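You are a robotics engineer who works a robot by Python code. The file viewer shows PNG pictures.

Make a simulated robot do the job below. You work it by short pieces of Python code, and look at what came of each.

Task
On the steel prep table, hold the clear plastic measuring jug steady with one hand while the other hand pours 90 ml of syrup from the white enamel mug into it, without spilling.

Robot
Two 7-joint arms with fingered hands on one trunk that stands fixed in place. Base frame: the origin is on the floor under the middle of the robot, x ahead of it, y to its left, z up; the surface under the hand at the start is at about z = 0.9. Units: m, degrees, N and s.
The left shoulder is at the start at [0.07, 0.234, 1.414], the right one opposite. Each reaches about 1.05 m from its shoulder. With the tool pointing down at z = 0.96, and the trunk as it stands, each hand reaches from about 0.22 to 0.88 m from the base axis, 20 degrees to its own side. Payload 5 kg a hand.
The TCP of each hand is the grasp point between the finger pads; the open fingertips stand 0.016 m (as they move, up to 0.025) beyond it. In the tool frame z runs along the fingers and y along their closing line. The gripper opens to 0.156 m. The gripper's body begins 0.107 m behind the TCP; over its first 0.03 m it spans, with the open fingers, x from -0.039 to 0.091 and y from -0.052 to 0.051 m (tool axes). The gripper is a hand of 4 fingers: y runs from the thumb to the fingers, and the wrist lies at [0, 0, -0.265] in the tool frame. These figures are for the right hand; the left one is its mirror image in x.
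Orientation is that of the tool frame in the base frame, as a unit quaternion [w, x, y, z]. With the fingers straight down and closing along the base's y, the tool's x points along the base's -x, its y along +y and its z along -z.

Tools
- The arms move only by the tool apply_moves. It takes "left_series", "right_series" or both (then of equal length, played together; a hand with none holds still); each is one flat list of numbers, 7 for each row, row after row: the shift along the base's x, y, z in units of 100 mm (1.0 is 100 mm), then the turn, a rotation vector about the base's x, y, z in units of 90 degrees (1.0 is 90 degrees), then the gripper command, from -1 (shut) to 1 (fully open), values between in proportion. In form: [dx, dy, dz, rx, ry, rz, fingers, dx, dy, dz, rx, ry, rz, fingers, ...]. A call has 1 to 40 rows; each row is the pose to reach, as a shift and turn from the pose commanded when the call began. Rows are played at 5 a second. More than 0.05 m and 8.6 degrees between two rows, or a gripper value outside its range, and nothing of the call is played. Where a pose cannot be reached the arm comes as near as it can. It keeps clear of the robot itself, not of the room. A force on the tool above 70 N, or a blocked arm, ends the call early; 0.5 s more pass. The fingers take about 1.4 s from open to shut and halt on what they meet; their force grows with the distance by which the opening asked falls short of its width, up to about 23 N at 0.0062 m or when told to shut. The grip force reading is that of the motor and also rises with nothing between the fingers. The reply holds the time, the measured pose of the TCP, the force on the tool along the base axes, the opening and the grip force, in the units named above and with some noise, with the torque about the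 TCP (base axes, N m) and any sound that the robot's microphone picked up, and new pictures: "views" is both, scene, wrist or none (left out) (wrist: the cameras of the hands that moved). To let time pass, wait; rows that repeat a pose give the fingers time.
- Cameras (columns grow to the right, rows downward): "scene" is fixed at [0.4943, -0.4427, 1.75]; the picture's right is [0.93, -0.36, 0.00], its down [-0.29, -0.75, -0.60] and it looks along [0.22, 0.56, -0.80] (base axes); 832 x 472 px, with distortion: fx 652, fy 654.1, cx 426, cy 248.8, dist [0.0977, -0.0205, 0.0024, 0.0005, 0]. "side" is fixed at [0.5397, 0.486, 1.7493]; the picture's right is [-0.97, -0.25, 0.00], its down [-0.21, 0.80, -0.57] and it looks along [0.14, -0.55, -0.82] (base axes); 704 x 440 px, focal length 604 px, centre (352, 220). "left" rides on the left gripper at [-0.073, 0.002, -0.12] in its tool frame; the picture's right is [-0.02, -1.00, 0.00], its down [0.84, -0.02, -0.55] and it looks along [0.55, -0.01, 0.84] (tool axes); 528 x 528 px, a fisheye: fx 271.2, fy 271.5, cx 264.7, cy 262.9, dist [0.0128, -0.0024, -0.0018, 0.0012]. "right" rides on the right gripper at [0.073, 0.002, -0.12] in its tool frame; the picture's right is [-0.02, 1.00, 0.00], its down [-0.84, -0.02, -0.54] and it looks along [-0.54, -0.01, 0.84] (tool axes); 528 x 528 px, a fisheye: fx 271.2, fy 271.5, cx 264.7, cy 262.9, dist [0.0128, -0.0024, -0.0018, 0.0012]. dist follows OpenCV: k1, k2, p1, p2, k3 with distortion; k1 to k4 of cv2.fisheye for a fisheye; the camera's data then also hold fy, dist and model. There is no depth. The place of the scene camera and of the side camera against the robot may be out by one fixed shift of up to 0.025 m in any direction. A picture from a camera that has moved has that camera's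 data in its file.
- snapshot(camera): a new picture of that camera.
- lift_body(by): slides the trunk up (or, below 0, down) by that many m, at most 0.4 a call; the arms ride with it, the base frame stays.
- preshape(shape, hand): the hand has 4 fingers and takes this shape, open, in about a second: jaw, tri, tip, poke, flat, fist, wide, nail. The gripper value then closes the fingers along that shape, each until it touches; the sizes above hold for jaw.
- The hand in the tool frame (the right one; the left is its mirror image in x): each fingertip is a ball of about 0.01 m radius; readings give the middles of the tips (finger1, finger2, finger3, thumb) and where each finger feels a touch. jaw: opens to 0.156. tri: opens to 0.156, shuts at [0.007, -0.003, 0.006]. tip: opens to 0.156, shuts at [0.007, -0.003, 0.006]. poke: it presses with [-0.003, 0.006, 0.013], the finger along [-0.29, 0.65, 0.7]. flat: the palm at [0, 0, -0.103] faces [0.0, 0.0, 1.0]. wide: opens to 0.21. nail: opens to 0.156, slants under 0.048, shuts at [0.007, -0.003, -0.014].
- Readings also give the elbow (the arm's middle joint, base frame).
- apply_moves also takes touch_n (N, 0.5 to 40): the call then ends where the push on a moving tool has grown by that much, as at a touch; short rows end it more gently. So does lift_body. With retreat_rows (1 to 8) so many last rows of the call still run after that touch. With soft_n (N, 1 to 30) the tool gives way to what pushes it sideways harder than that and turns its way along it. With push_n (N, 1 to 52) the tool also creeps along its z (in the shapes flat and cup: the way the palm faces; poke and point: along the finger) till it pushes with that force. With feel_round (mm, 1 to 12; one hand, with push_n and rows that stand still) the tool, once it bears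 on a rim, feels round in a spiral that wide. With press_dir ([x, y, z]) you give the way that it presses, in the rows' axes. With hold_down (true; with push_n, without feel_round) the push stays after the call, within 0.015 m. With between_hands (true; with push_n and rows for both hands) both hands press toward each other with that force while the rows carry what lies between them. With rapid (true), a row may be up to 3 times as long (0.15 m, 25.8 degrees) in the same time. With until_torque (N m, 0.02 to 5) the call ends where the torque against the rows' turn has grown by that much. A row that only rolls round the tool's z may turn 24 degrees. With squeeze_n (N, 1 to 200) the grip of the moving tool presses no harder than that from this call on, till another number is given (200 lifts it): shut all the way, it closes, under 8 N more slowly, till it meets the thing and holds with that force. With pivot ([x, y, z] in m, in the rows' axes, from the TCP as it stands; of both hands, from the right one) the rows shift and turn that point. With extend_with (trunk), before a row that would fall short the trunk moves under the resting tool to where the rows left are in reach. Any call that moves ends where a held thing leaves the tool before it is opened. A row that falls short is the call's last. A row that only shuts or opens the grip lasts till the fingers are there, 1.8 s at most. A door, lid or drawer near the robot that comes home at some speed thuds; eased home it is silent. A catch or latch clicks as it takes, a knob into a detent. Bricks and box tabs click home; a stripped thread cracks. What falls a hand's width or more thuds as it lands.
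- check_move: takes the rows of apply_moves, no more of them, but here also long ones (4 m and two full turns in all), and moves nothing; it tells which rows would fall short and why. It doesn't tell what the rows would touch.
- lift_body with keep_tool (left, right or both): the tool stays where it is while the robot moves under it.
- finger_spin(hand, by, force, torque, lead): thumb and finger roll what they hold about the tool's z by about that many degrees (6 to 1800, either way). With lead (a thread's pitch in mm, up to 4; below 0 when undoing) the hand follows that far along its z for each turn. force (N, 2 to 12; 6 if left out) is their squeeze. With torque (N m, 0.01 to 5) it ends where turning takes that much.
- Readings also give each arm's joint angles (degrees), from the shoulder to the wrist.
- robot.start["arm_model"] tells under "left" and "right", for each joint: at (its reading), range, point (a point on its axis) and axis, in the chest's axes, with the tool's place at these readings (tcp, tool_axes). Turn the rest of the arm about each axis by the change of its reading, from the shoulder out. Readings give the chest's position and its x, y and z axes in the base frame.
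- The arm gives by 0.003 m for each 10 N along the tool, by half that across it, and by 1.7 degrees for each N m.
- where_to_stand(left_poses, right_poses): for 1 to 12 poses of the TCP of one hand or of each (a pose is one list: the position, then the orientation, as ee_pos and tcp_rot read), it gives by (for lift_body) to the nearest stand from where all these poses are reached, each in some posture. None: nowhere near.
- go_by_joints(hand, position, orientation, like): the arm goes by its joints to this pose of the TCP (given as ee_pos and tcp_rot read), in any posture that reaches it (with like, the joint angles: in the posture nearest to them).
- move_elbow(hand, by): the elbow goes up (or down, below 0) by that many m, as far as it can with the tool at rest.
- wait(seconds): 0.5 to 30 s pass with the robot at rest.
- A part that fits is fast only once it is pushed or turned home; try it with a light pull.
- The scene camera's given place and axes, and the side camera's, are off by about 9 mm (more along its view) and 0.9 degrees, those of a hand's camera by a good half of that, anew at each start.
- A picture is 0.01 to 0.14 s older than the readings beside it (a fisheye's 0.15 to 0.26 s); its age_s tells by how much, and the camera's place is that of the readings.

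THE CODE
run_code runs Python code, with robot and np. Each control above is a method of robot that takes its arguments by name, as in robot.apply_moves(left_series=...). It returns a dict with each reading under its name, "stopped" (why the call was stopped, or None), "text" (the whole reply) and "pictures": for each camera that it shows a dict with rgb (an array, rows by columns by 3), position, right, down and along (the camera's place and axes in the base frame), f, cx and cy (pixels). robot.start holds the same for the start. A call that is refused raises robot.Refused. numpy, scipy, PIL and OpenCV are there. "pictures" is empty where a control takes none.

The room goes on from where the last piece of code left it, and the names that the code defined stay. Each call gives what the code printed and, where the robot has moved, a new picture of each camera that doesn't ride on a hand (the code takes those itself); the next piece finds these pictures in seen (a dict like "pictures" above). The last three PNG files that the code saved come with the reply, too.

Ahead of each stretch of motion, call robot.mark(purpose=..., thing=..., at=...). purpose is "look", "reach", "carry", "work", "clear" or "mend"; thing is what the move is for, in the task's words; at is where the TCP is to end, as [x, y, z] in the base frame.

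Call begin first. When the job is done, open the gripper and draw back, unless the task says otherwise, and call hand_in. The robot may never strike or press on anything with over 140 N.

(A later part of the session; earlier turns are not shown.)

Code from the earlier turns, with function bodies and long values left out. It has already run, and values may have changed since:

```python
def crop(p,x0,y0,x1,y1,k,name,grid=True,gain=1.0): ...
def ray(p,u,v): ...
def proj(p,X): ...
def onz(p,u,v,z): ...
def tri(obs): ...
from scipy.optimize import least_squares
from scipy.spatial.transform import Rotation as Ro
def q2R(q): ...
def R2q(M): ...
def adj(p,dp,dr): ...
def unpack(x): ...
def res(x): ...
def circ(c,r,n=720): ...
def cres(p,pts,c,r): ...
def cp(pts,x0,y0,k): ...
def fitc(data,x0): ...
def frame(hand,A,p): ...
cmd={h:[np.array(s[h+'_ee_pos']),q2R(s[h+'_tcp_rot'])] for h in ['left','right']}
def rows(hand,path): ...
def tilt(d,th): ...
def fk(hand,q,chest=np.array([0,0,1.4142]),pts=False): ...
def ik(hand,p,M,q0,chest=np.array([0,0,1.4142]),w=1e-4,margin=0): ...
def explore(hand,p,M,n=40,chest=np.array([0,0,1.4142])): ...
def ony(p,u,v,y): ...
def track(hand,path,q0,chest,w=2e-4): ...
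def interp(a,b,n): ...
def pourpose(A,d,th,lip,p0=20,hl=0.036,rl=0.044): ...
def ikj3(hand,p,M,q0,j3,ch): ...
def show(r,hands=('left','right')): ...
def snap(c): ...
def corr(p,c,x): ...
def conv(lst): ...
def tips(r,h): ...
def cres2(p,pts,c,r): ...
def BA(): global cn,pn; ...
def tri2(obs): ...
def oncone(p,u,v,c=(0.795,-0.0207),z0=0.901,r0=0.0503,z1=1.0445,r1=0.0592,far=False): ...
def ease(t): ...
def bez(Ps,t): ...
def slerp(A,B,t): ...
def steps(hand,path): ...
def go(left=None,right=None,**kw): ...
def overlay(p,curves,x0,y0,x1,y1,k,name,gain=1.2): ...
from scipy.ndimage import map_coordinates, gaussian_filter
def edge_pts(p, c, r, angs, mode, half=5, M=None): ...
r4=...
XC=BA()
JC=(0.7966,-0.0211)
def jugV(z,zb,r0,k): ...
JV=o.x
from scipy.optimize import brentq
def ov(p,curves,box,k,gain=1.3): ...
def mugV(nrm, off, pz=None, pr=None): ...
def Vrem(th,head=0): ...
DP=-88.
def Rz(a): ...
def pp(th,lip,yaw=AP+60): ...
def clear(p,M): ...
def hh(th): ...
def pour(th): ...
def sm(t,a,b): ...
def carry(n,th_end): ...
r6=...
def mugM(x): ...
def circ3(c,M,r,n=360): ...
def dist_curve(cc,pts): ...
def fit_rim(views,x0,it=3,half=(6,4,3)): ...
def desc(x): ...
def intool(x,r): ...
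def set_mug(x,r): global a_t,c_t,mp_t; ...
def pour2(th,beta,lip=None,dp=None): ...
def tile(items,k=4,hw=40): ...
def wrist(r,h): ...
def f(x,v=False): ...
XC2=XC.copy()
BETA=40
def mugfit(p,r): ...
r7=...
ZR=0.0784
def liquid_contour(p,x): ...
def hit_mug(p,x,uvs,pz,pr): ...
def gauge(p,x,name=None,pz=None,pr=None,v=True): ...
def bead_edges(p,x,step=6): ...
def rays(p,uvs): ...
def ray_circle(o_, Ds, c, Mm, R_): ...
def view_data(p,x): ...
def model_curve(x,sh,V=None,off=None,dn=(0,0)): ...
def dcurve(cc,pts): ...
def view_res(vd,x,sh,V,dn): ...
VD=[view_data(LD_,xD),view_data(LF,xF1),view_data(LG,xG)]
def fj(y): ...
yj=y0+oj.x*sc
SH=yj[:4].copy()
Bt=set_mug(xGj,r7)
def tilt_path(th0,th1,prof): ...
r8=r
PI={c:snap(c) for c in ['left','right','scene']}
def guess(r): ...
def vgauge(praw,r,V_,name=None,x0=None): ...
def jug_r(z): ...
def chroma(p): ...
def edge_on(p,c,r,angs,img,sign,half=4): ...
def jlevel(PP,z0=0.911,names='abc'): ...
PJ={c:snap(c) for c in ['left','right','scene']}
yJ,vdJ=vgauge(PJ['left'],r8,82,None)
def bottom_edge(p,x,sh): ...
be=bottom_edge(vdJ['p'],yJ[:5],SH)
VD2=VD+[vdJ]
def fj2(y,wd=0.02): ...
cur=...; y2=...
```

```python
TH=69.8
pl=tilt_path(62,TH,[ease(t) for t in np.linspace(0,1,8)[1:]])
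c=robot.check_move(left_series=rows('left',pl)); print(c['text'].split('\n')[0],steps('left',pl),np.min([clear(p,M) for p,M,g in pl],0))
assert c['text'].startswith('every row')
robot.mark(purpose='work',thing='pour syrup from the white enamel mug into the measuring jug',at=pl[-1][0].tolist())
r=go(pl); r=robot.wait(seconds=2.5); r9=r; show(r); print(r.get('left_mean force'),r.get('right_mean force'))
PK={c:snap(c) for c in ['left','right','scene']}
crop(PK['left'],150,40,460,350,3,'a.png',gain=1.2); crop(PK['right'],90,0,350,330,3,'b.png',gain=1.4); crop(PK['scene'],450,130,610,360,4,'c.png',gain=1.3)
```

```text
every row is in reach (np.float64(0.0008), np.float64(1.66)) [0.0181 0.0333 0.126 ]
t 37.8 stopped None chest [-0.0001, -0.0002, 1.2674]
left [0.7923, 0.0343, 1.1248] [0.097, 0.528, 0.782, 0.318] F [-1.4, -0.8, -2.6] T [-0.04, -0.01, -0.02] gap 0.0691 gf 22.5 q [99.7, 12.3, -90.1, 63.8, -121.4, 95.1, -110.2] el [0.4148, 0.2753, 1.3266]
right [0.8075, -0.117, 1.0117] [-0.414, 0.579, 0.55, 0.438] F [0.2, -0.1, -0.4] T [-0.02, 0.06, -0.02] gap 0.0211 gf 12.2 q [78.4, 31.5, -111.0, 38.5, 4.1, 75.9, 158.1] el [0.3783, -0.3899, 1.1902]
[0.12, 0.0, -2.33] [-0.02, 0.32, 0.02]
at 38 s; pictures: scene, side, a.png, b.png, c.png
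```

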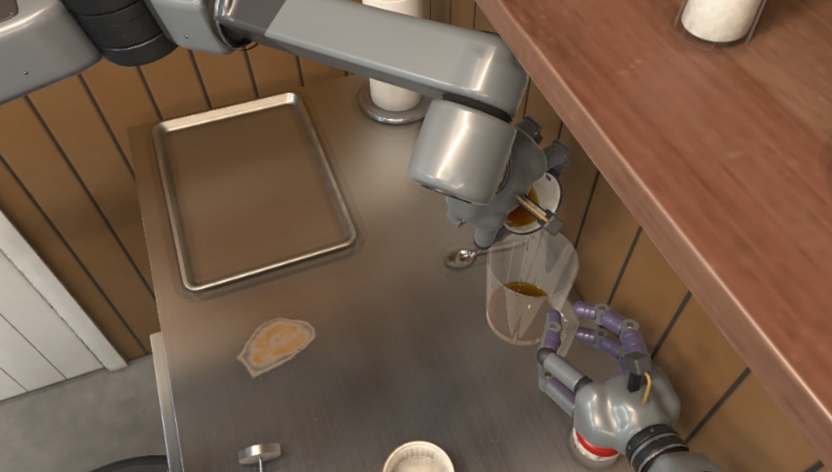

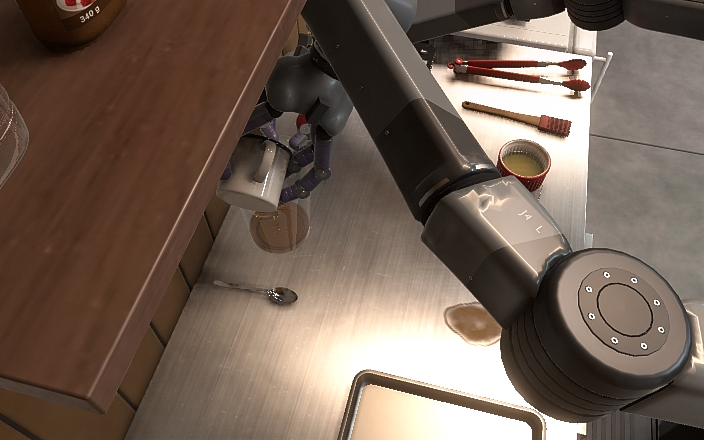

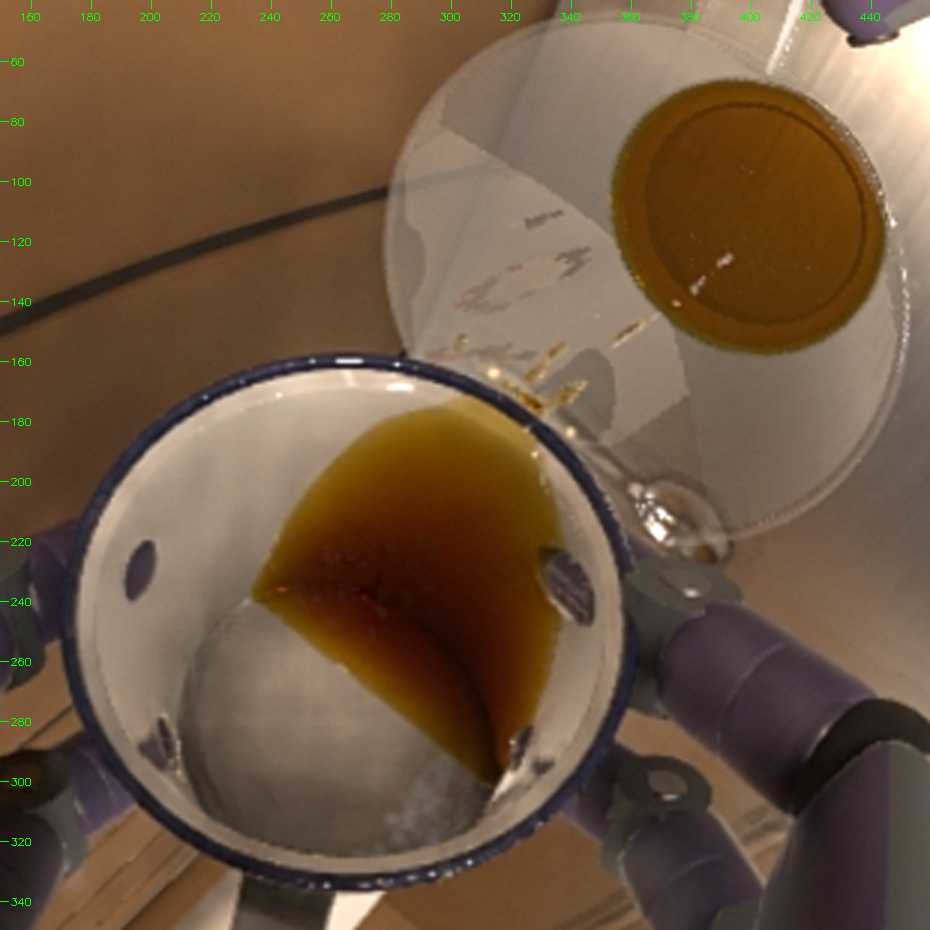

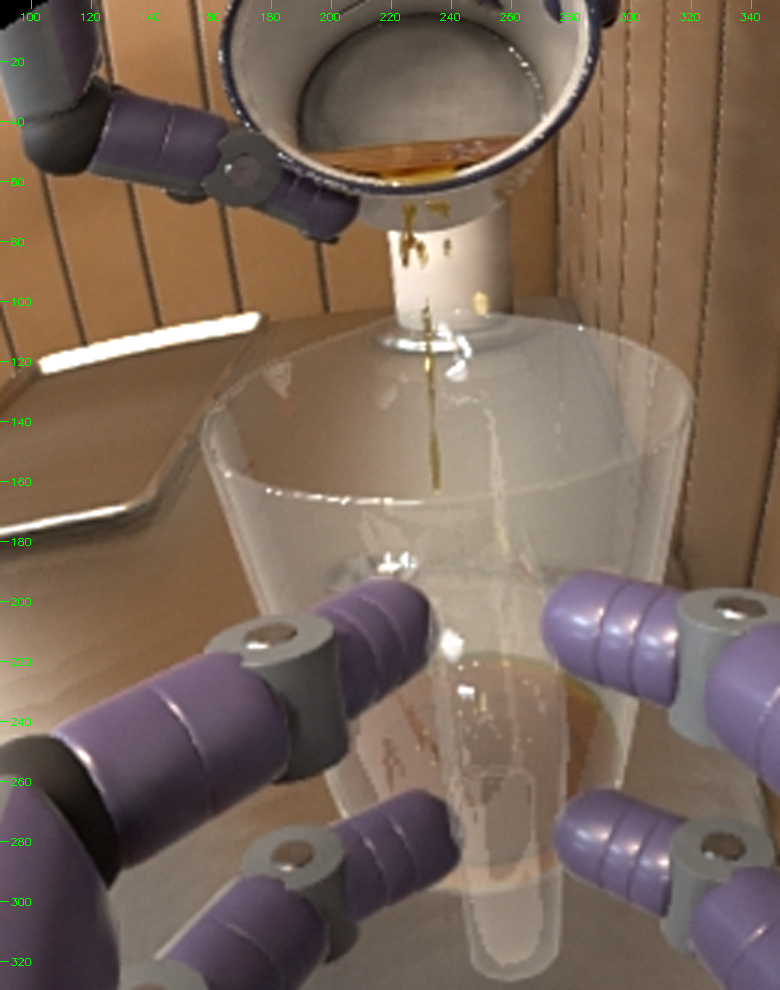

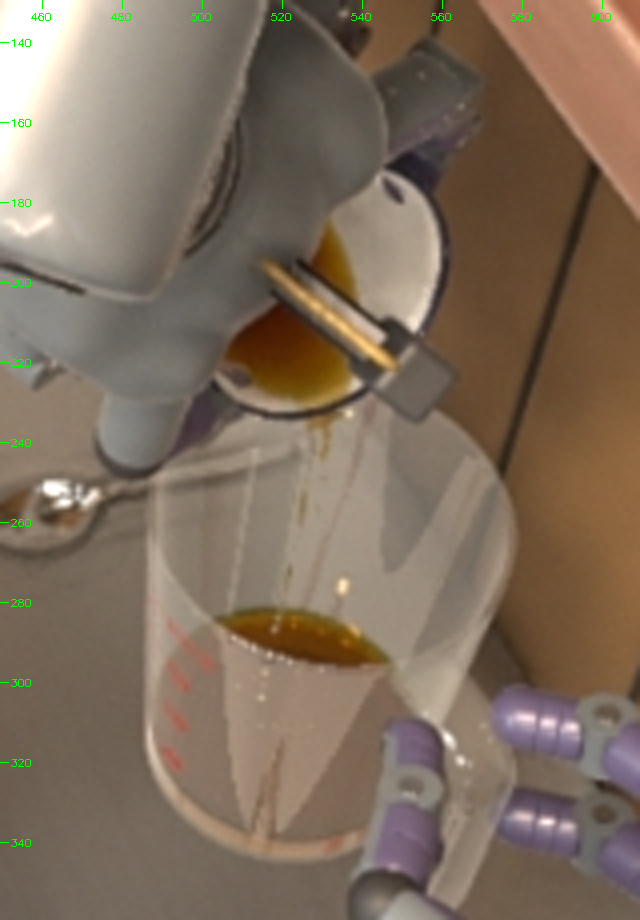

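```python
yK,vdK=vgauge(PK['left'],r9,52,'d.png')
cK,zK,EK=jlevel(PK,0.915,names='xab')
```

```text
V 53.6 poured 87.4 tilt,dir [ 69.8 -87.9] dn [1.9 0. ] head mm 2.3 mad 0.59 38.5
joint [ 0.8005 -0.0206  0.9138] V 81.5 0.48
R fixed centre [0.9158] 96.5
S fixed centre [0.9154] 93.7
at 38 s; pictures: x.png, a.png, b.png
```

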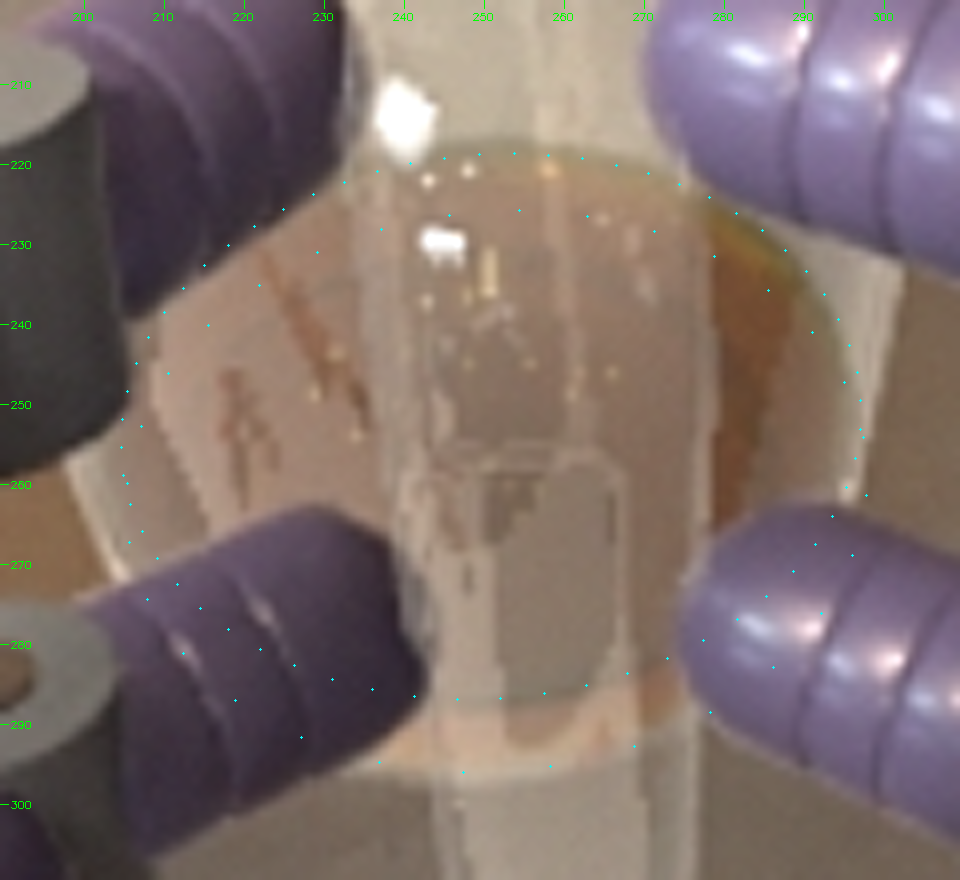

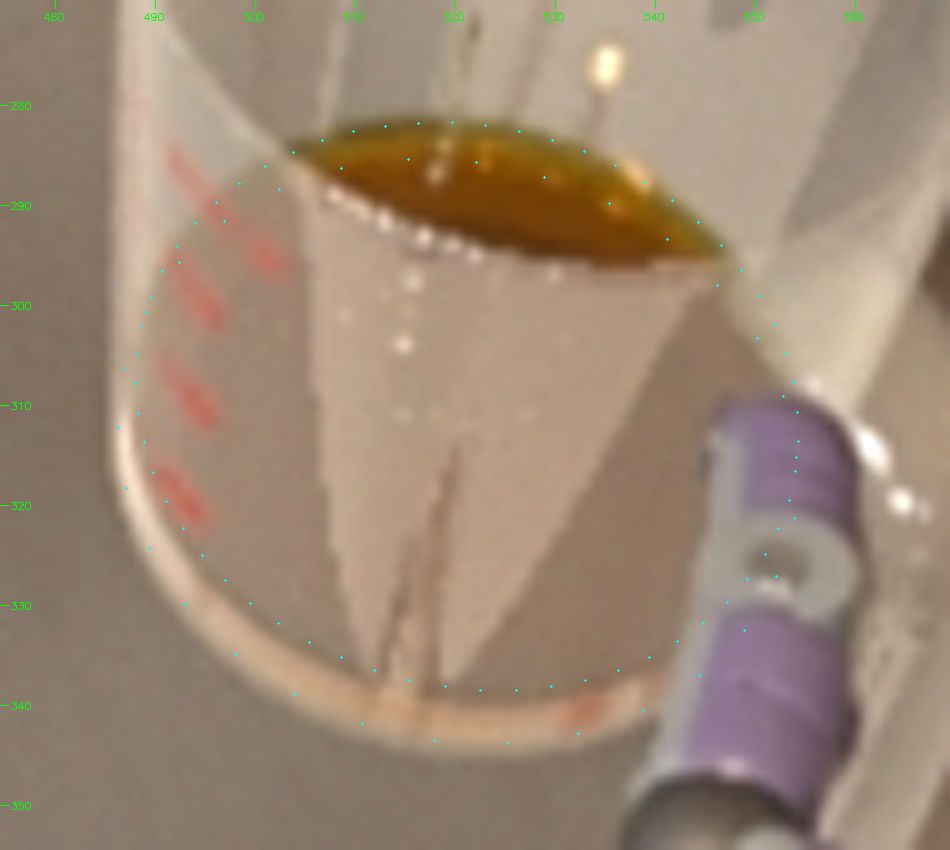

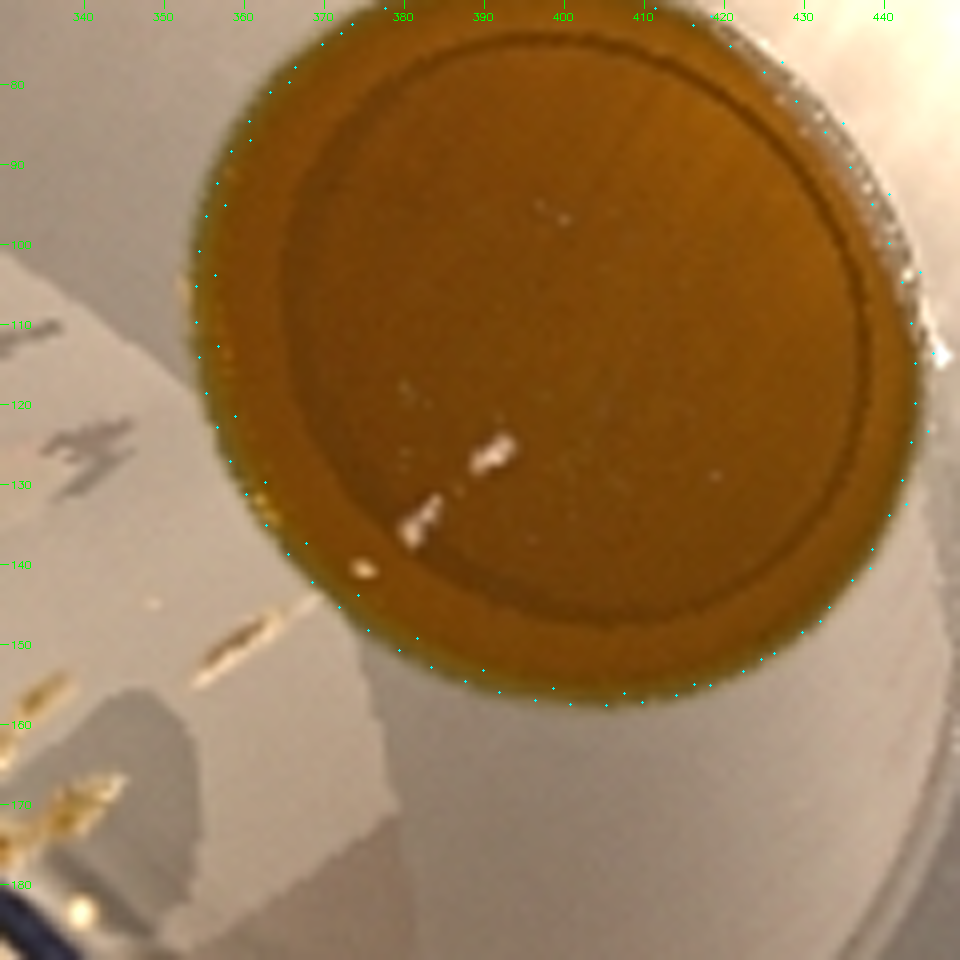

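```python
PL={c:snap(c) for c in ['left','right','scene']}
yL,vdL=vgauge(PL['left'],r9,52,None)
def lum(p): return p['rgb'].astype(float).mean(2)
Rr,Ss=corr(PL['right'],'R',XC),corr(PL['scene'],'S',XC2)
for nm,p,far,near,bot in [('R',Rr,list(range(0,32,4))+list(range(62,106,4)),list(range(-112,-56,4)),list(range(-116,-56,4))),('S',Ss,range(0,140,5),range(-175,-70,5),range(-175,-70,5))]:
    c=np.array([0.798,-0.0222]); z=0.9152; g=lum(p); h_=2.5 if nm=='R' else 1.6
    Ef=edge_on(p,[*c,z],jug_r(z),far,g,1,h_+0.7); En=edge_on(p,[*c,z],jug_r(z),near,g,1,h_); Eb=edge_on(p,[*c,0.9015],0.0503,bot,g,-1,h_+0.5)
    def f(y): return np.r_[dcurve(proj(p,circ([y[0],y[1],y[2]],y[3],360)),np.vstack([Ef,En])),dcurve(proj(p,circ([y[0],y[1],0.9015],0.0503,360)),Eb)]
    o=least_squares(f,[*c,z,jug_r(z)],x_scale=1e-3,loss='soft_l1',f_scale=0.3); print(nm,len(Ef),len(En),len(Eb),o.x.round(4),'V',round(jugV(o.x[2],*JV),1),np.median(np.abs(o.fun)).round(2))
    o2=least_squares(lambda y:f([*c,y[0],y[1]])[:len(Ef)+len(En)],[z,jug_r(z)],x_scale=1e-3,loss='soft_l1',f_scale=0.3); print('  fixed centre',o2.x.round(4),round(jugV(o2.x[0],*JV),1))
    overlay(p,[circ(o.x[:3],o.x[3],60),circ([*o.x[:2],0.9015],0.0503,60)],*((190,200,310,310) if nm=='R' else (475,270,570,355)),9,nm+'.png',1.5)
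crop(PL['right'],90,0,350,330,3,'b.png',gain=1.4)
```

```text
V 53.5 poured 87.5 tilt,dir [ 69.6 -87.9] dn [1.8 0.4] head mm 2.3 mad 0.69 38.6
R 19 12 14 [ 0.798  -0.0226  0.9167  0.0504] V 103.4 0.24
  fixed centre [0.9163 0.0504] 100.6
S 27 21 20 [ 0.7991 -0.0222  0.9154  0.05  ] V 93.5 0.16
  fixed centre [0.9165 0.0499] 101.8
at 38 s; pictures: R.png, S.png, b.png
```

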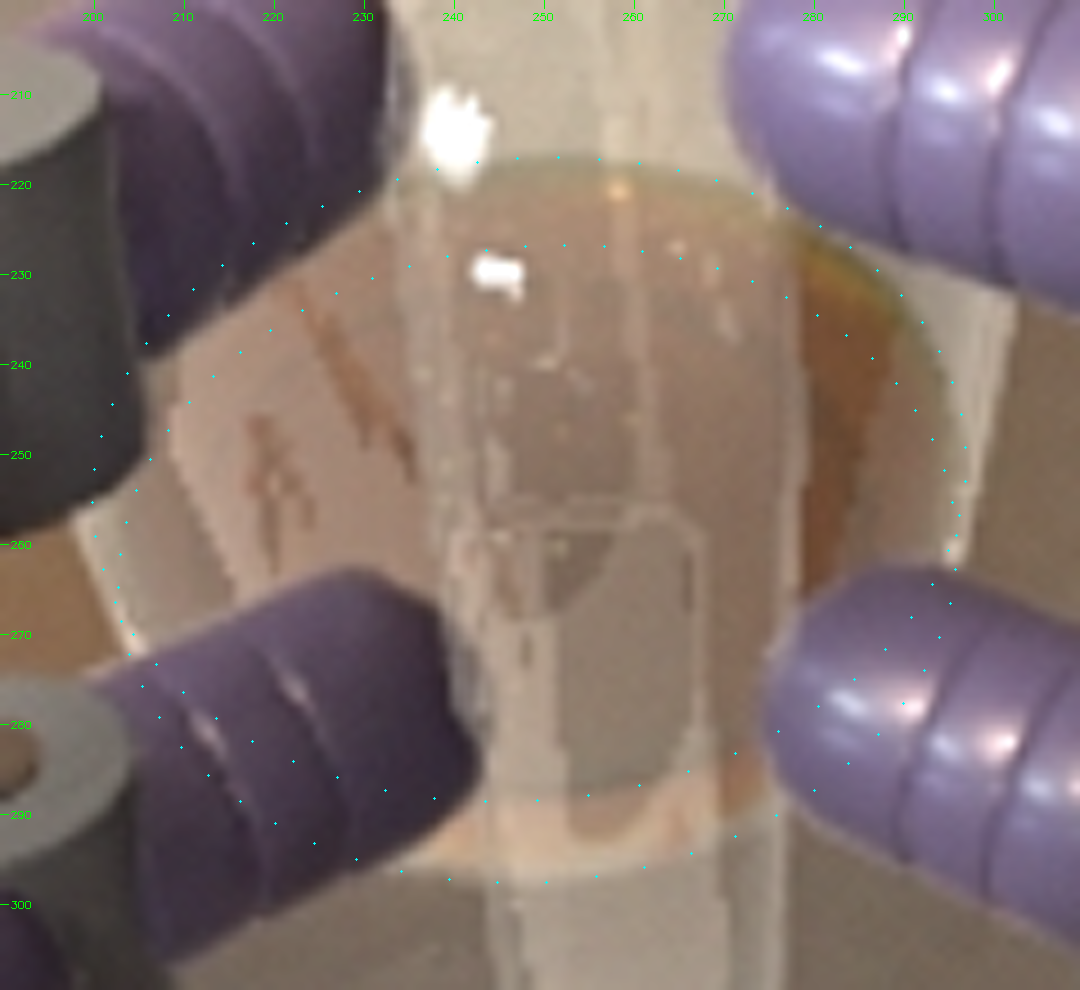

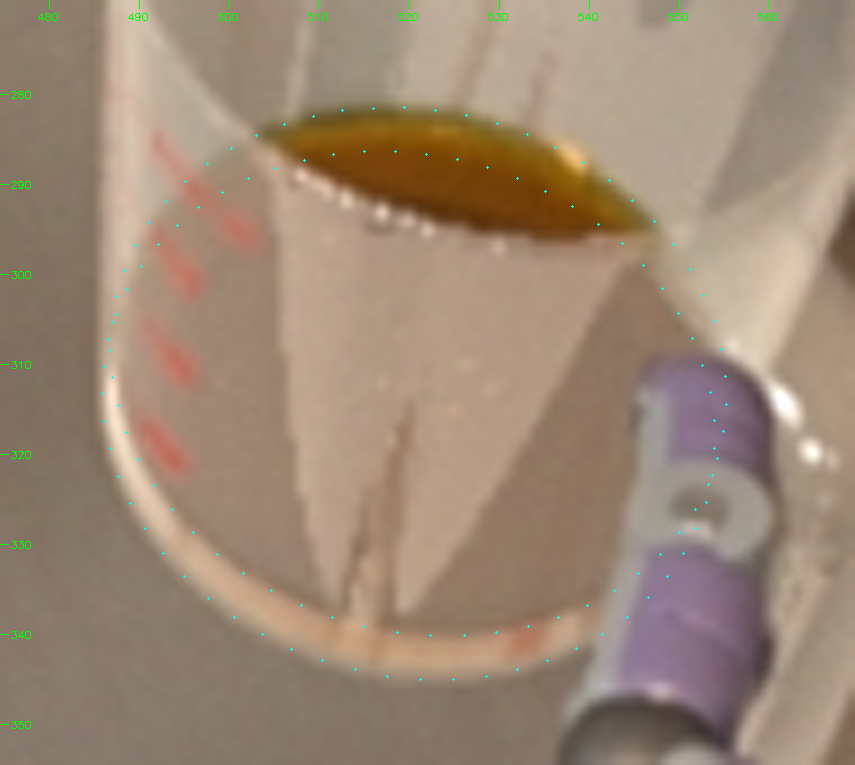

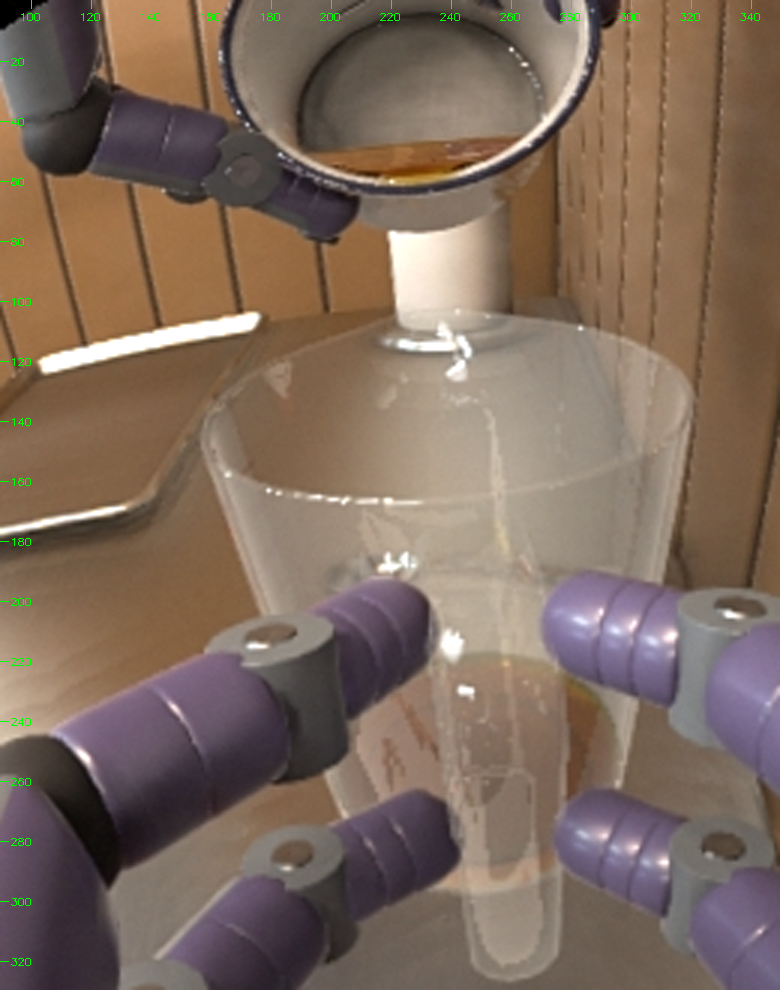

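```python
from scipy.interpolate import CubicSpline
old=(a_t.copy(),c_t.copy(),Bt.copy())
keysA=[pour2(th,BETA) for th in (54,32)]
Bt=set_mug(yL[:5],r9); print(a_t,c_t,old[0],old[1])
RIM0=np.array([0.5973,0.0375,0.9787])
Mp=Rz(-60)@Bt.T; Pl=RIM0-Mp@c_t+[0,0,-0.0003]; print('place',Pl,np.degrees(np.arcsin(-Mp[2,2])),'low tips',[np.round(Pl+Mp@[0.022,sy*0.045,0.006],3) for sy in (-1,1)])
T=[0,1.1,1.9,2.7,3.5,4.2,5.0]
Ps=[cmd['left'][0],keysA[0][0],keysA[1][0]+[-0.002,0.002,0.002],[0.725,0.053,1.122],[0.628,0.046,1.066],Pl+[0.001,0,0.04],Pl]
Ms=[cmd['left'][1],keysA[0][1],keysA[1][1],tilt(DP,12)@Rz(-53)@Bt.T,tilt(DP,2)@Rz(-58.5)@Bt.T,Mp,Mp]
from scipy.interpolate import PchipInterpolator,CubicHermiteSpline
def spline(T,Y):
    Y=np.array(Y,float); d=PchipInterpolator(T,Y).derivative()(T); d[0]=0; d[-1]=0; return CubicHermiteSpline(T,Y,d)
sp_=spline(T,Ps); sr_=spline(T,[Ro.from_matrix(M@Mp.T).as_rotvec() for M in Ms])
pl=[(sp_(t),Ro.from_rotvec(sr_(t)).as_matrix()@Mp,-1) for t in np.arange(0.2,5.01,0.2)]
pl+=[pl[-1]]*2
c=robot.check_move(left_series=rows('left',pl)); mc=np.min([clear(p,M) for p,M,g in pl],0); print(c['text'].split('\n')[0],steps('left',pl),mc)
assert c['text'].startswith('every row') and mc.min()>0.011
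robot.mark(purpose='carry',thing='white enamel mug',at=Pl.tolist())
r=go(pl); r10=r; show(r); print(r.get('left_mean force'),r.get('right_mean force'))
PM={c:snap(c) for c in ['left','right','scene','side']}
crop(PM['left'],0,0,528,528,2,'a.png',gain=1.2); crop(PM['right'],0,0,528,400,2,'b.png',gain=1.3)
```

```text
[-0.781348    0.00890769 -0.62403202] [-0.0275907   0.00045243 -0.01594381] [-0.78279852  0.00888608 -0.62221179] [-0.02820057  0.00081437 -0.01691057]
place [0.59480004 0.04155431 0.94688858] 38.61117549445661 low tips [array([0.551, 0.027, 0.926]), array([0.63 , 0.072, 0.926])]
every row is in reach (np.float64(0.0325), np.float64(5.95)) [0.0141 0.0338 0.127 ]
t 43.7 stopped None chest [0.0013, -0.0004, 1.2697]
left [0.5949, 0.0437, 0.9456] [0.377, 0.456, 0.778, -0.212] F [-0.6, 0.0, -1.5] T [-0.03, -0.03, 0.0] gap 0.0691 gf 22.6 q [51.6, 65.2, -71.0, 110.9, -88.2, 32.0, -119.6] el [0.2146, 0.5389, 1.1684]
right [0.8076, -0.1171, 1.0121] [-0.414, 0.579, 0.55, 0.436] F [-1.1, -0.5, -0.4] T [-0.04, 0.0, -0.02] gap 0.0211 gf 12.3 q [78.2, 31.3, -111.0, 38.0, 4.2, 76.2, 158.0] el [0.3793, -0.3901, 1.1924]
[0.24, 0.24, -2.33] [-0.24, 0.1, -0.21]
at 44 s; pictures: scene, side, a.png, b.png
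```

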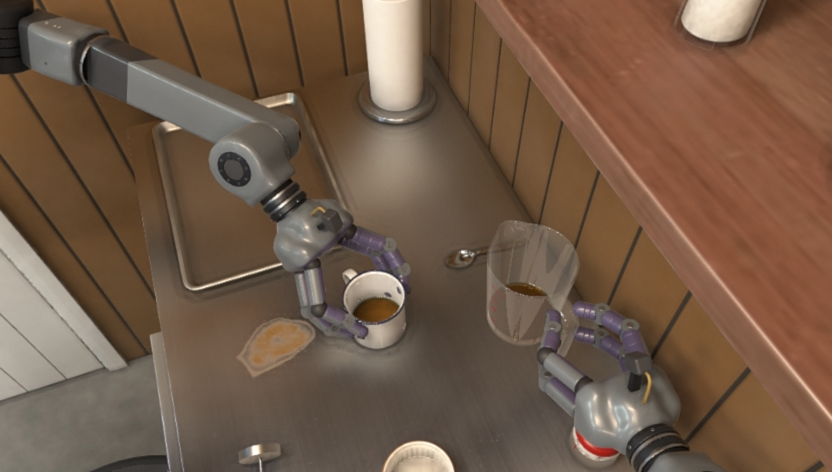

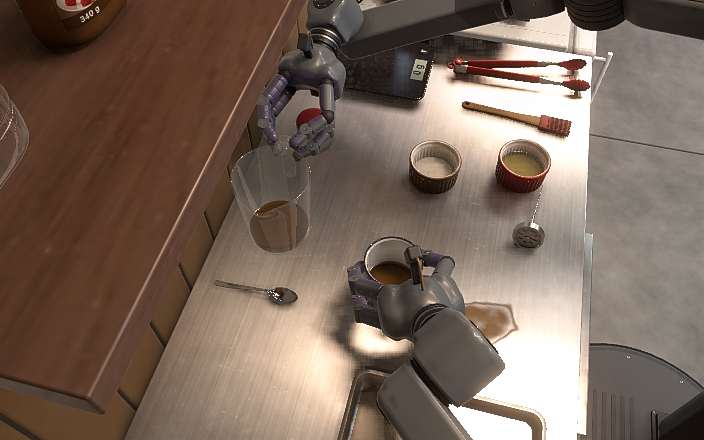

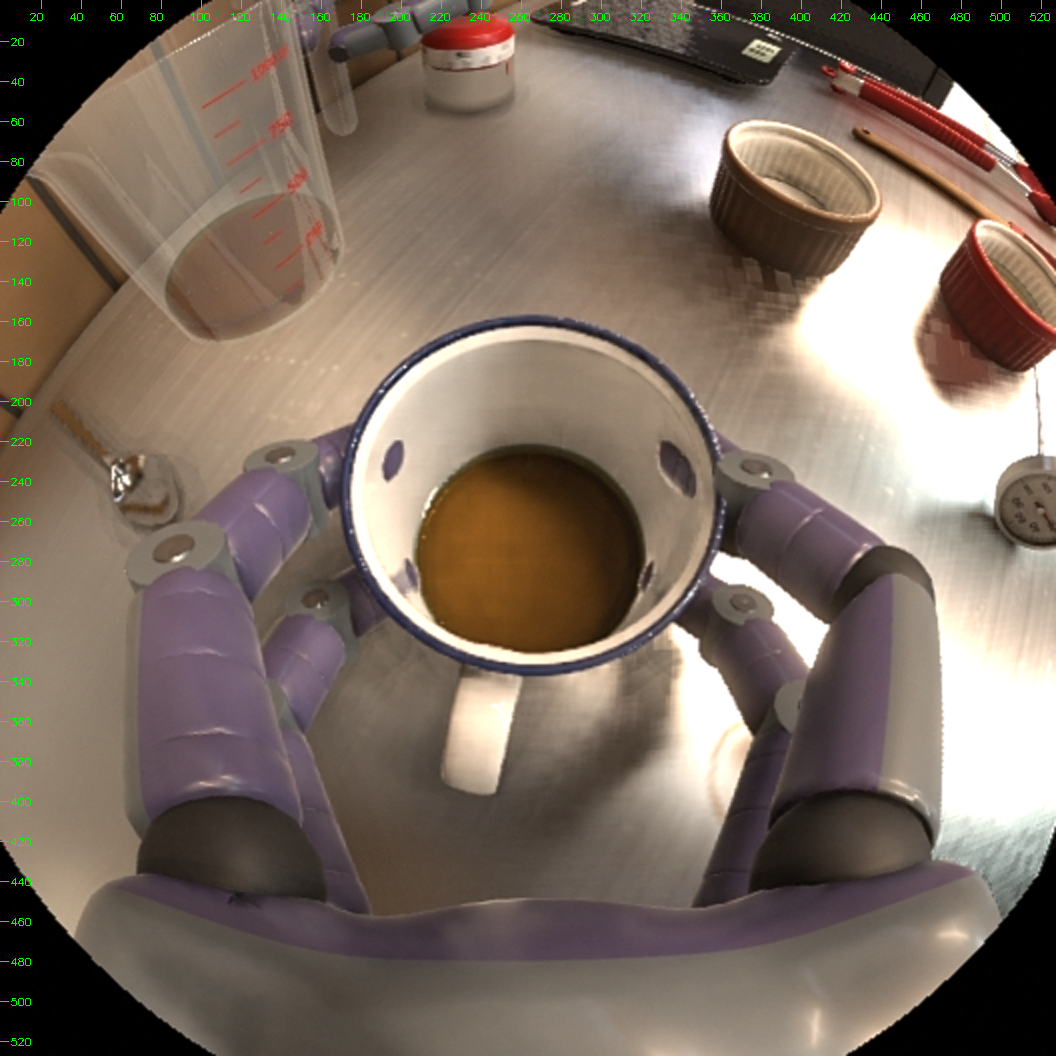

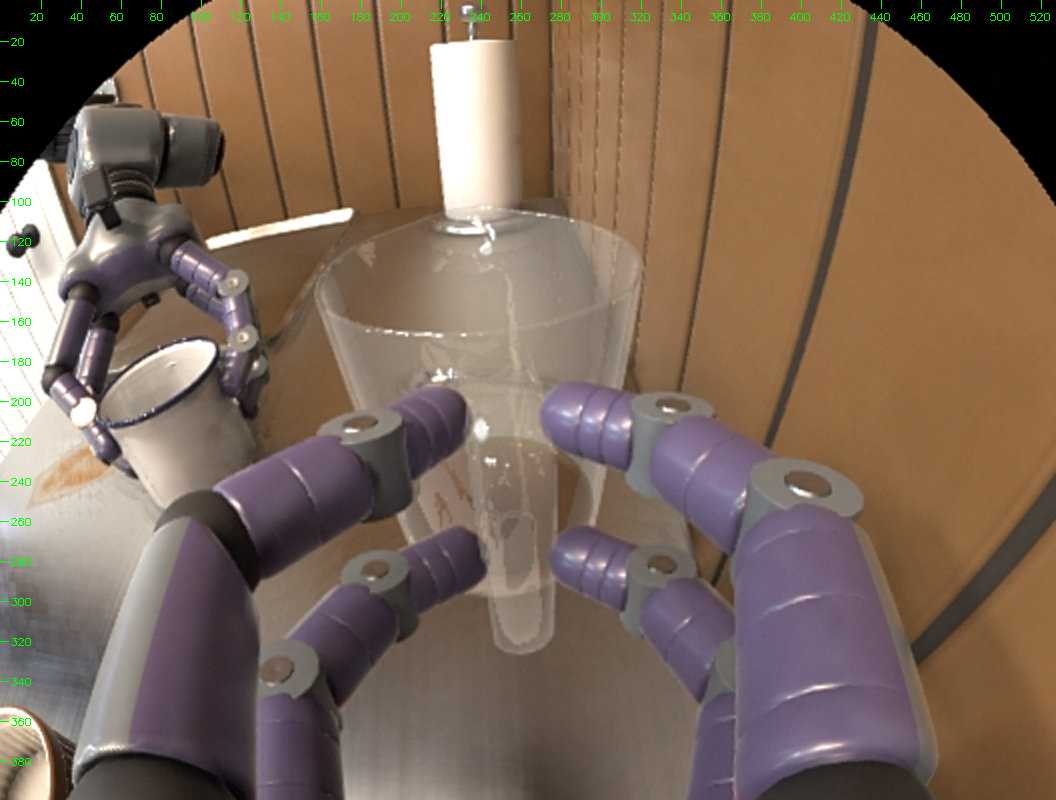

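```python
yM,vdM=vgauge(PM['left'],r10,53,'a.png'); print(yM[:5])
LM=corr(PM['left'],'L',XC)
crop(PM['left'],70,80,185,180,9,'b.png',gain=1.6)
crop(PM['side'],240,190,320,260,12,'c.png',gain=1.4)
```

```text
V 36.6 poured 104.4 tilt,dir [  1.5 114.5] dn [-0.3  0.2] head mm -65.8 mad 0.68 40.3
[ 0.5947199   0.04036062  0.97750725 -0.02407579 -0.01098465]
at 44 s; pictures: a.png, b.png, c.png
```

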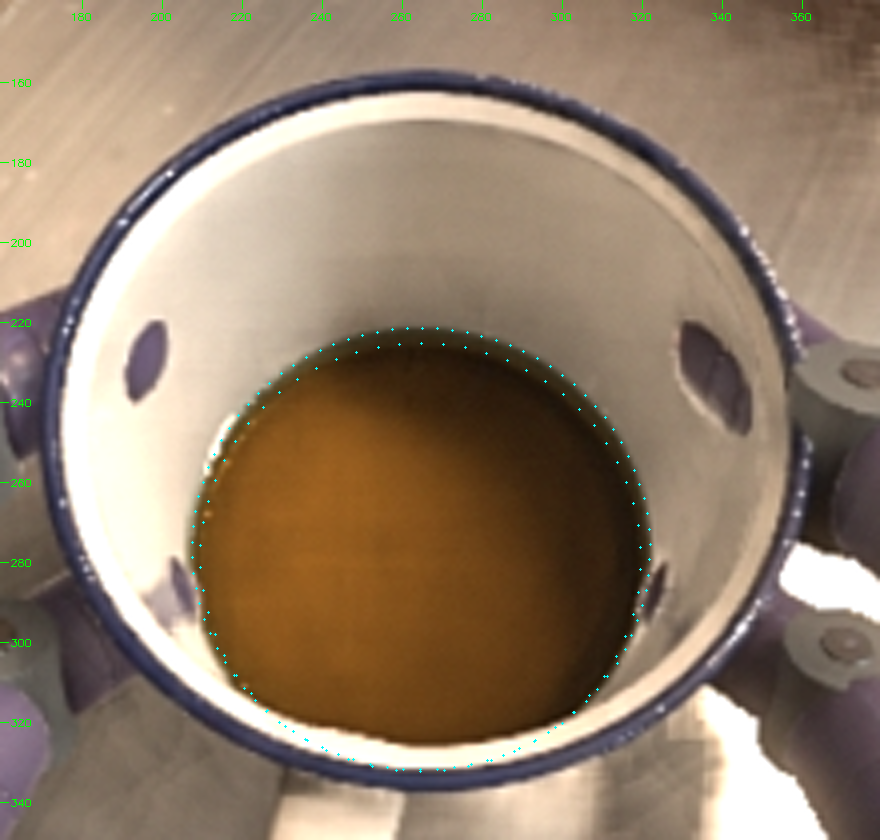

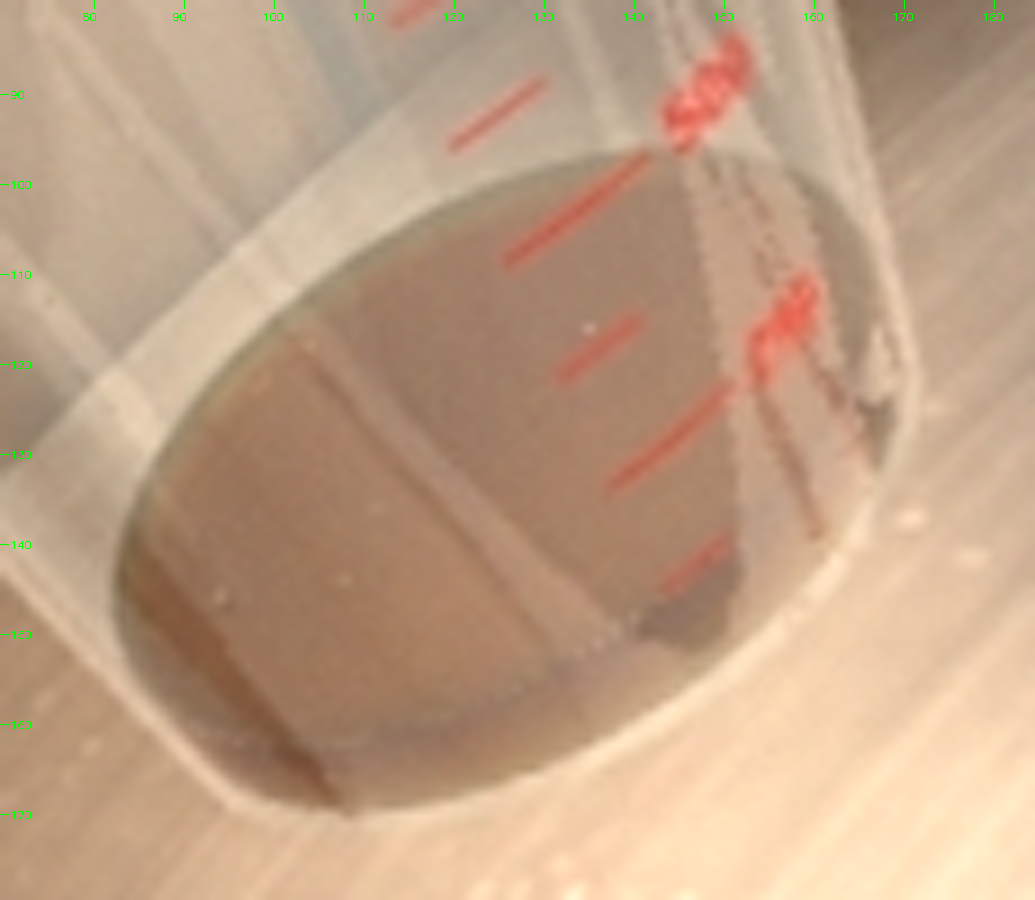

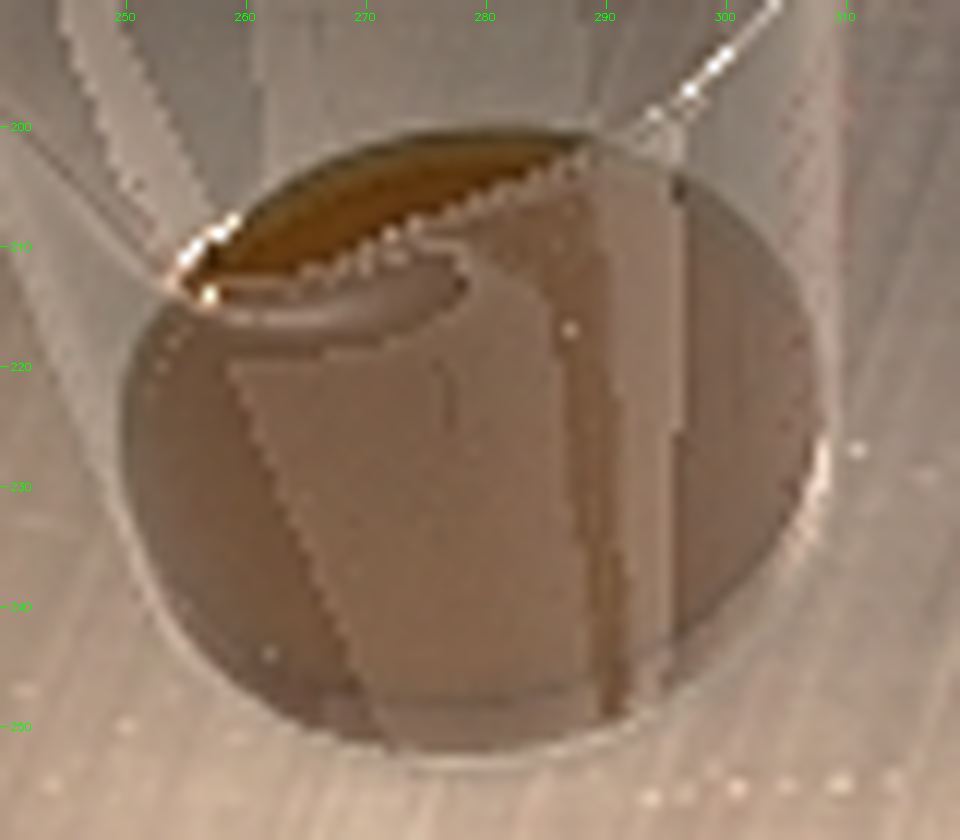

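```python
# jug: ticks fix the jug in this very picture, the syrup's whole outline fixes the level
def red(p): im=p['rgb'].astype(float); return im[...,0]-0.5*(im[...,1]+im[...,2])
def tick_c(p,uv,rad=2.5):
    g=red(p); u,v=uv; t=np.array([0.8,-0.6]); n=np.array([0.6,0.8]); ss=np.arange(-rad,rad+.01,0.1); pr=0
    for k in (-2,-1,0,1,2):
        q_=np.array(uv)+ss[:,None]*n+k*t; pr=pr+map_coordinates(g,[q_[:,1],q_[:,0]],order=3,prefilter=False)
    return np.array(uv)+ss[np.argmax(pr)]*n
tks=[tick_c(LM,uv) for uv in [(147,142.3),(144,128),(136.3,118.3),(133.5,103),(125,92.3),(122,76.5),(113,65),(111,46.5)]]
zt=[brentq(lambda z:jugV(z,*JV)-125*k,0.9,1.1) for k in range(1,9)]
g=lum(LM); c=np.array([0.799,-0.0222]); z=0.9155
Ef=edge_on(LM,[*c,z],0.0495,range(-95,62,5),g,1,3.5)
En=np.array(cp([(215,738),(290,743),(380,731),(460,706),(530,680),(575,658),(610,641),(650,622),(690,598),(722,572)],70,80,9))
Eb=edge_on(LM,[*c,0.9025],0.048,range(115,200,5),g,1,2.5)
def f(y):
    cx,cy,dz,z,r=y
    rt=[dcurve(proj(LM,circ([cx,cy,zz+dz],jug_r(zz)+0.0022,720)),tk[None])[0] for zz,tk in zip(zt,tks)]
    return np.r_[np.array(rt)*2,dcurve(proj(LM,circ([cx,cy,z+dz],r,720)),np.vstack([Ef,En])),dz/0.003]
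o=least_squares(f,[*c,0,z,0.049],x_scale=1e-3,loss='soft_l1',f_scale=0.3); print(o.x.round(4),'V edge',jugV(o.x[3],*JV).round(1),np.round(o.fun[:8]/2,1),np.round(o.fun[-11:],1))
o2=least_squares(lambda y:dcurve(proj(LM,circ([o.x[0],o.x[1],y[0]+o.x[2]],o.x[4]-0.0008,720)),Eb),[0.9025],x_scale=1e-3,loss='soft_l1',f_scale=0.3); print('syrup foot z',o2.x,'model',JV[0])
overlay(LM,[circ([*o.x[:2],o.x[3]+o.x[2]],o.x[4],90)]+[circ([*o.x[:2],zz+o.x[2]],jug_r(zz)+0.0022,90)[40:48] for zz in zt],70,80,185,180,9,'a.png',1.6)
# mug: all views, one pose in the hand for the last three
VD3=VD+[vdJ,vdL,vdM]; RS=[r4,r6,r7,r8,r9,r10]
BE={3:bottom_edge(vdJ['p'],yJ[:5],SH),4:bottom_edge(vdL['p'],yL[:5],SH)}
def incam(p,x):
    B=np.c_[p['right'],p['down'],p['along']]; return B.T@mugM(x)[:,2],B.T@(x[:3]-p['position'])
def fj3(y,wd):
    sh=y[:4]; r=[]; Vs=[y[4]]*3+[y[5],y[6],y[6]]; X_=y[7:].reshape(6,7)
    for i,vd in enumerate(VD3):
        r+=[view_res(vd,X_[i,:5],sh,Vs[i],X_[i,5:]),np.repeat(X_[i,5:]/wd,9)]
        if i in BE: r+=[dcurve(proj(vd['p'],circ3(X_[i,:3]-(ZR-sh[2])*mugM(X_[i])[:,2],mugM(X_[i]),sh[0],720)),BE[i])/0.3]
    r+=[np.repeat(X_[0,3:5]/0.02,9),np.repeat(X_[0,5:]/0.005,9)]
    for i in (1,2,3,4):
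        a,b=incam(VD3[i]['p'],X_[i]),incam(VD3[i+1]['p'],X_[i+1]); r+=[np.repeat((a[0]-b[0])/0.002,9)]
    return np.concatenate(r)
for wd in (0.02,0.005):
    y0=np.r_[y2[:6],53,y2[6:],yL[:7],yM[:7]]; sc=np.r_[1e-3,1e-3,1e-3,0.3,3,3,3,([1e-3]*3+[1e-2]*4)*6]
    oj=least_squares(lambda z:fj3(y0+z*sc,wd),np.zeros(len(y0)),loss='soft_l1',max_nfev=25); y3=y0+oj.x*sc
    print(wd,np.round(y3[:7],5),'poured',round(y3[4]-y3[5],1),round(y3[4]-y3[6],1),round(oj.cost),np.round(np.degrees(y3[7:].reshape(6,7)[:,5:]),1).tolist(),np.round(y3[42:47],4))
```

```text
[ 0.7985 -0.0214 -0.0013  0.9157  0.0489] V edge 96.0 [ 0.  -0.1  0.   0.1 -0.1  0.   0.  -0.1] [-0.4  0.2  0.5  0.7  0.4  0.3 -0.  -0.7 -1.1 -1.1 -0.4]
syrup foot z [0.90302225] model 0.9026015812345215
0.02 [  0.03905   0.03931   0.00434   1.25851 143.75379  86.21134  53.34235] poured 57.5 90.4 870 [[-0.2, 0.1], [-0.8, -0.3], [0.5, 0.4], [0.7, 0.1], [1.2, 0.2], [-0.5, 0.6]] [ 0.5947  0.0402  0.978   0.001  -0.0053]
0.005 [  0.03928   0.0391    0.00367   1.25651 147.68534  88.06293  54.65825] poured 59.6 93.0 921 [[-0.1, 0.1], [-0.8, -0.1], [0.1, 0.3], [0.1, 0.1], [0.5, 0.2], [-0.1, 0.1]] [ 0.5947  0.0402  0.978  -0.0021 -0.0052]
at 44 s; pictures: a.png
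```

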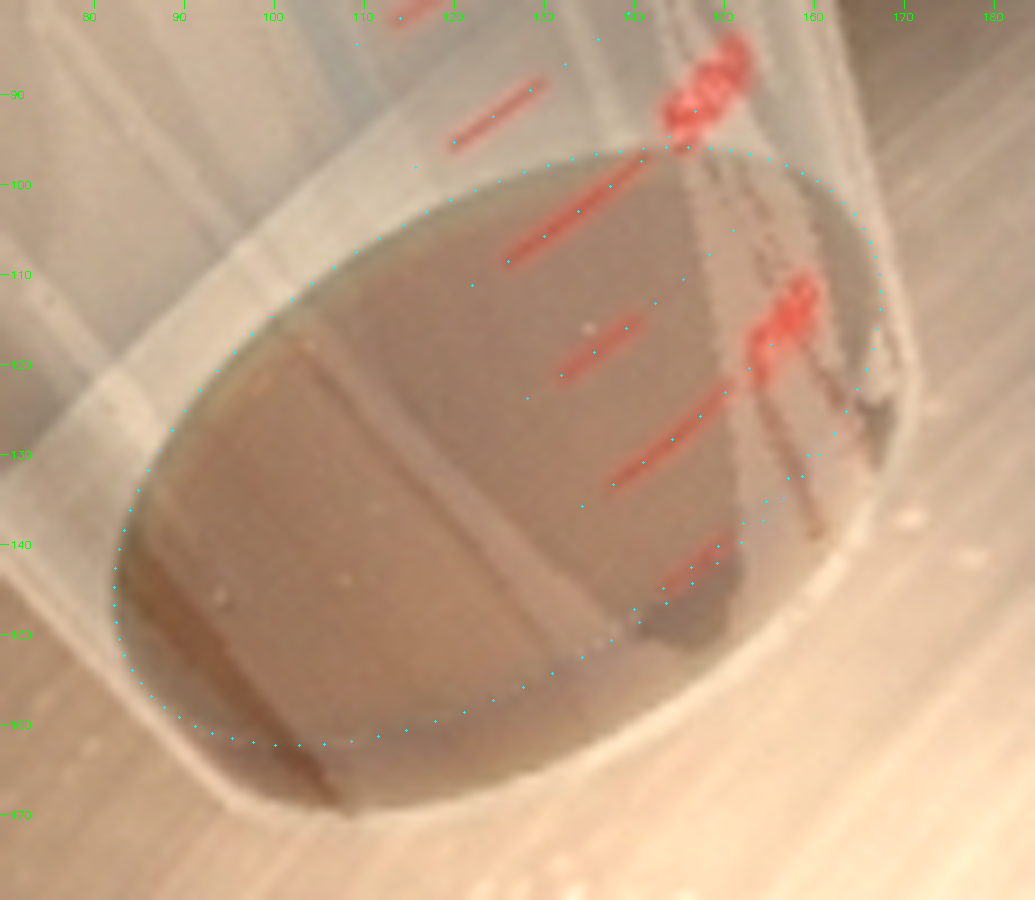

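```python
p0,M0=cmd['left']
robot.mark(purpose='carry',thing='white enamel mug',at=(p0-[0,0,0.002]).tolist())
r=go([(p0-[0,0,0.001*k],M0,-1) for k in (1,2,3,4)],touch_n=2.0); r11=r; show(r); print(r['text'][-400:])
```

```text
t 45.0 stopped stopped in row 3 (left hand): the force on the tool changed by as much as was asked; the commanded pose now lies on the row's line, as far along as the tool got chest [0.0013, -0.0004, 1.2697]
left [0.5946, 0.0427, 0.9452] [0.377, 0.455, 0.779, -0.211] F [0.3, -0.5, -2.1] T [0.01, 0.02, 0.0] gap 0.0691 gf 22.7 q [51.7, 64.9, -71.0, 110.7, -88.4, 32.1, -119.3] el [0.2161, 0.5384, 1.1645]
right [0.8075, -0.1171, 1.0121] [-0.414, 0.579, 0.55, 0.436] F [-0.6, 0.2, 0.3] T [-0.05, 0.05, 0.05] gap 0.0211 gf 11.6 q [78.2, 31.3, -111.0, 38.1, 4.2, 76.2, 158.0] el [0.3793, -0.3901, 1.1924]
1, 1.1924]
left joints allow a turn about the tool's z of: [50.0, -290.0]
trunk travel left (down, up): [-0.655, 0.285]
chest position: [0.0013, -0.0004, 1.2697]
chest axes: [[1.0, 0.0, -0.0005], [0.0, 1.0, 0.0001], [0.0005, -0.0001, 1.0]]
stopped in row 3 (left hand): the force on the tool changed by as much as was asked; the commanded pose now lies on the row's line, as far along as the tool got
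at 45 s; pictures: scene, side
```

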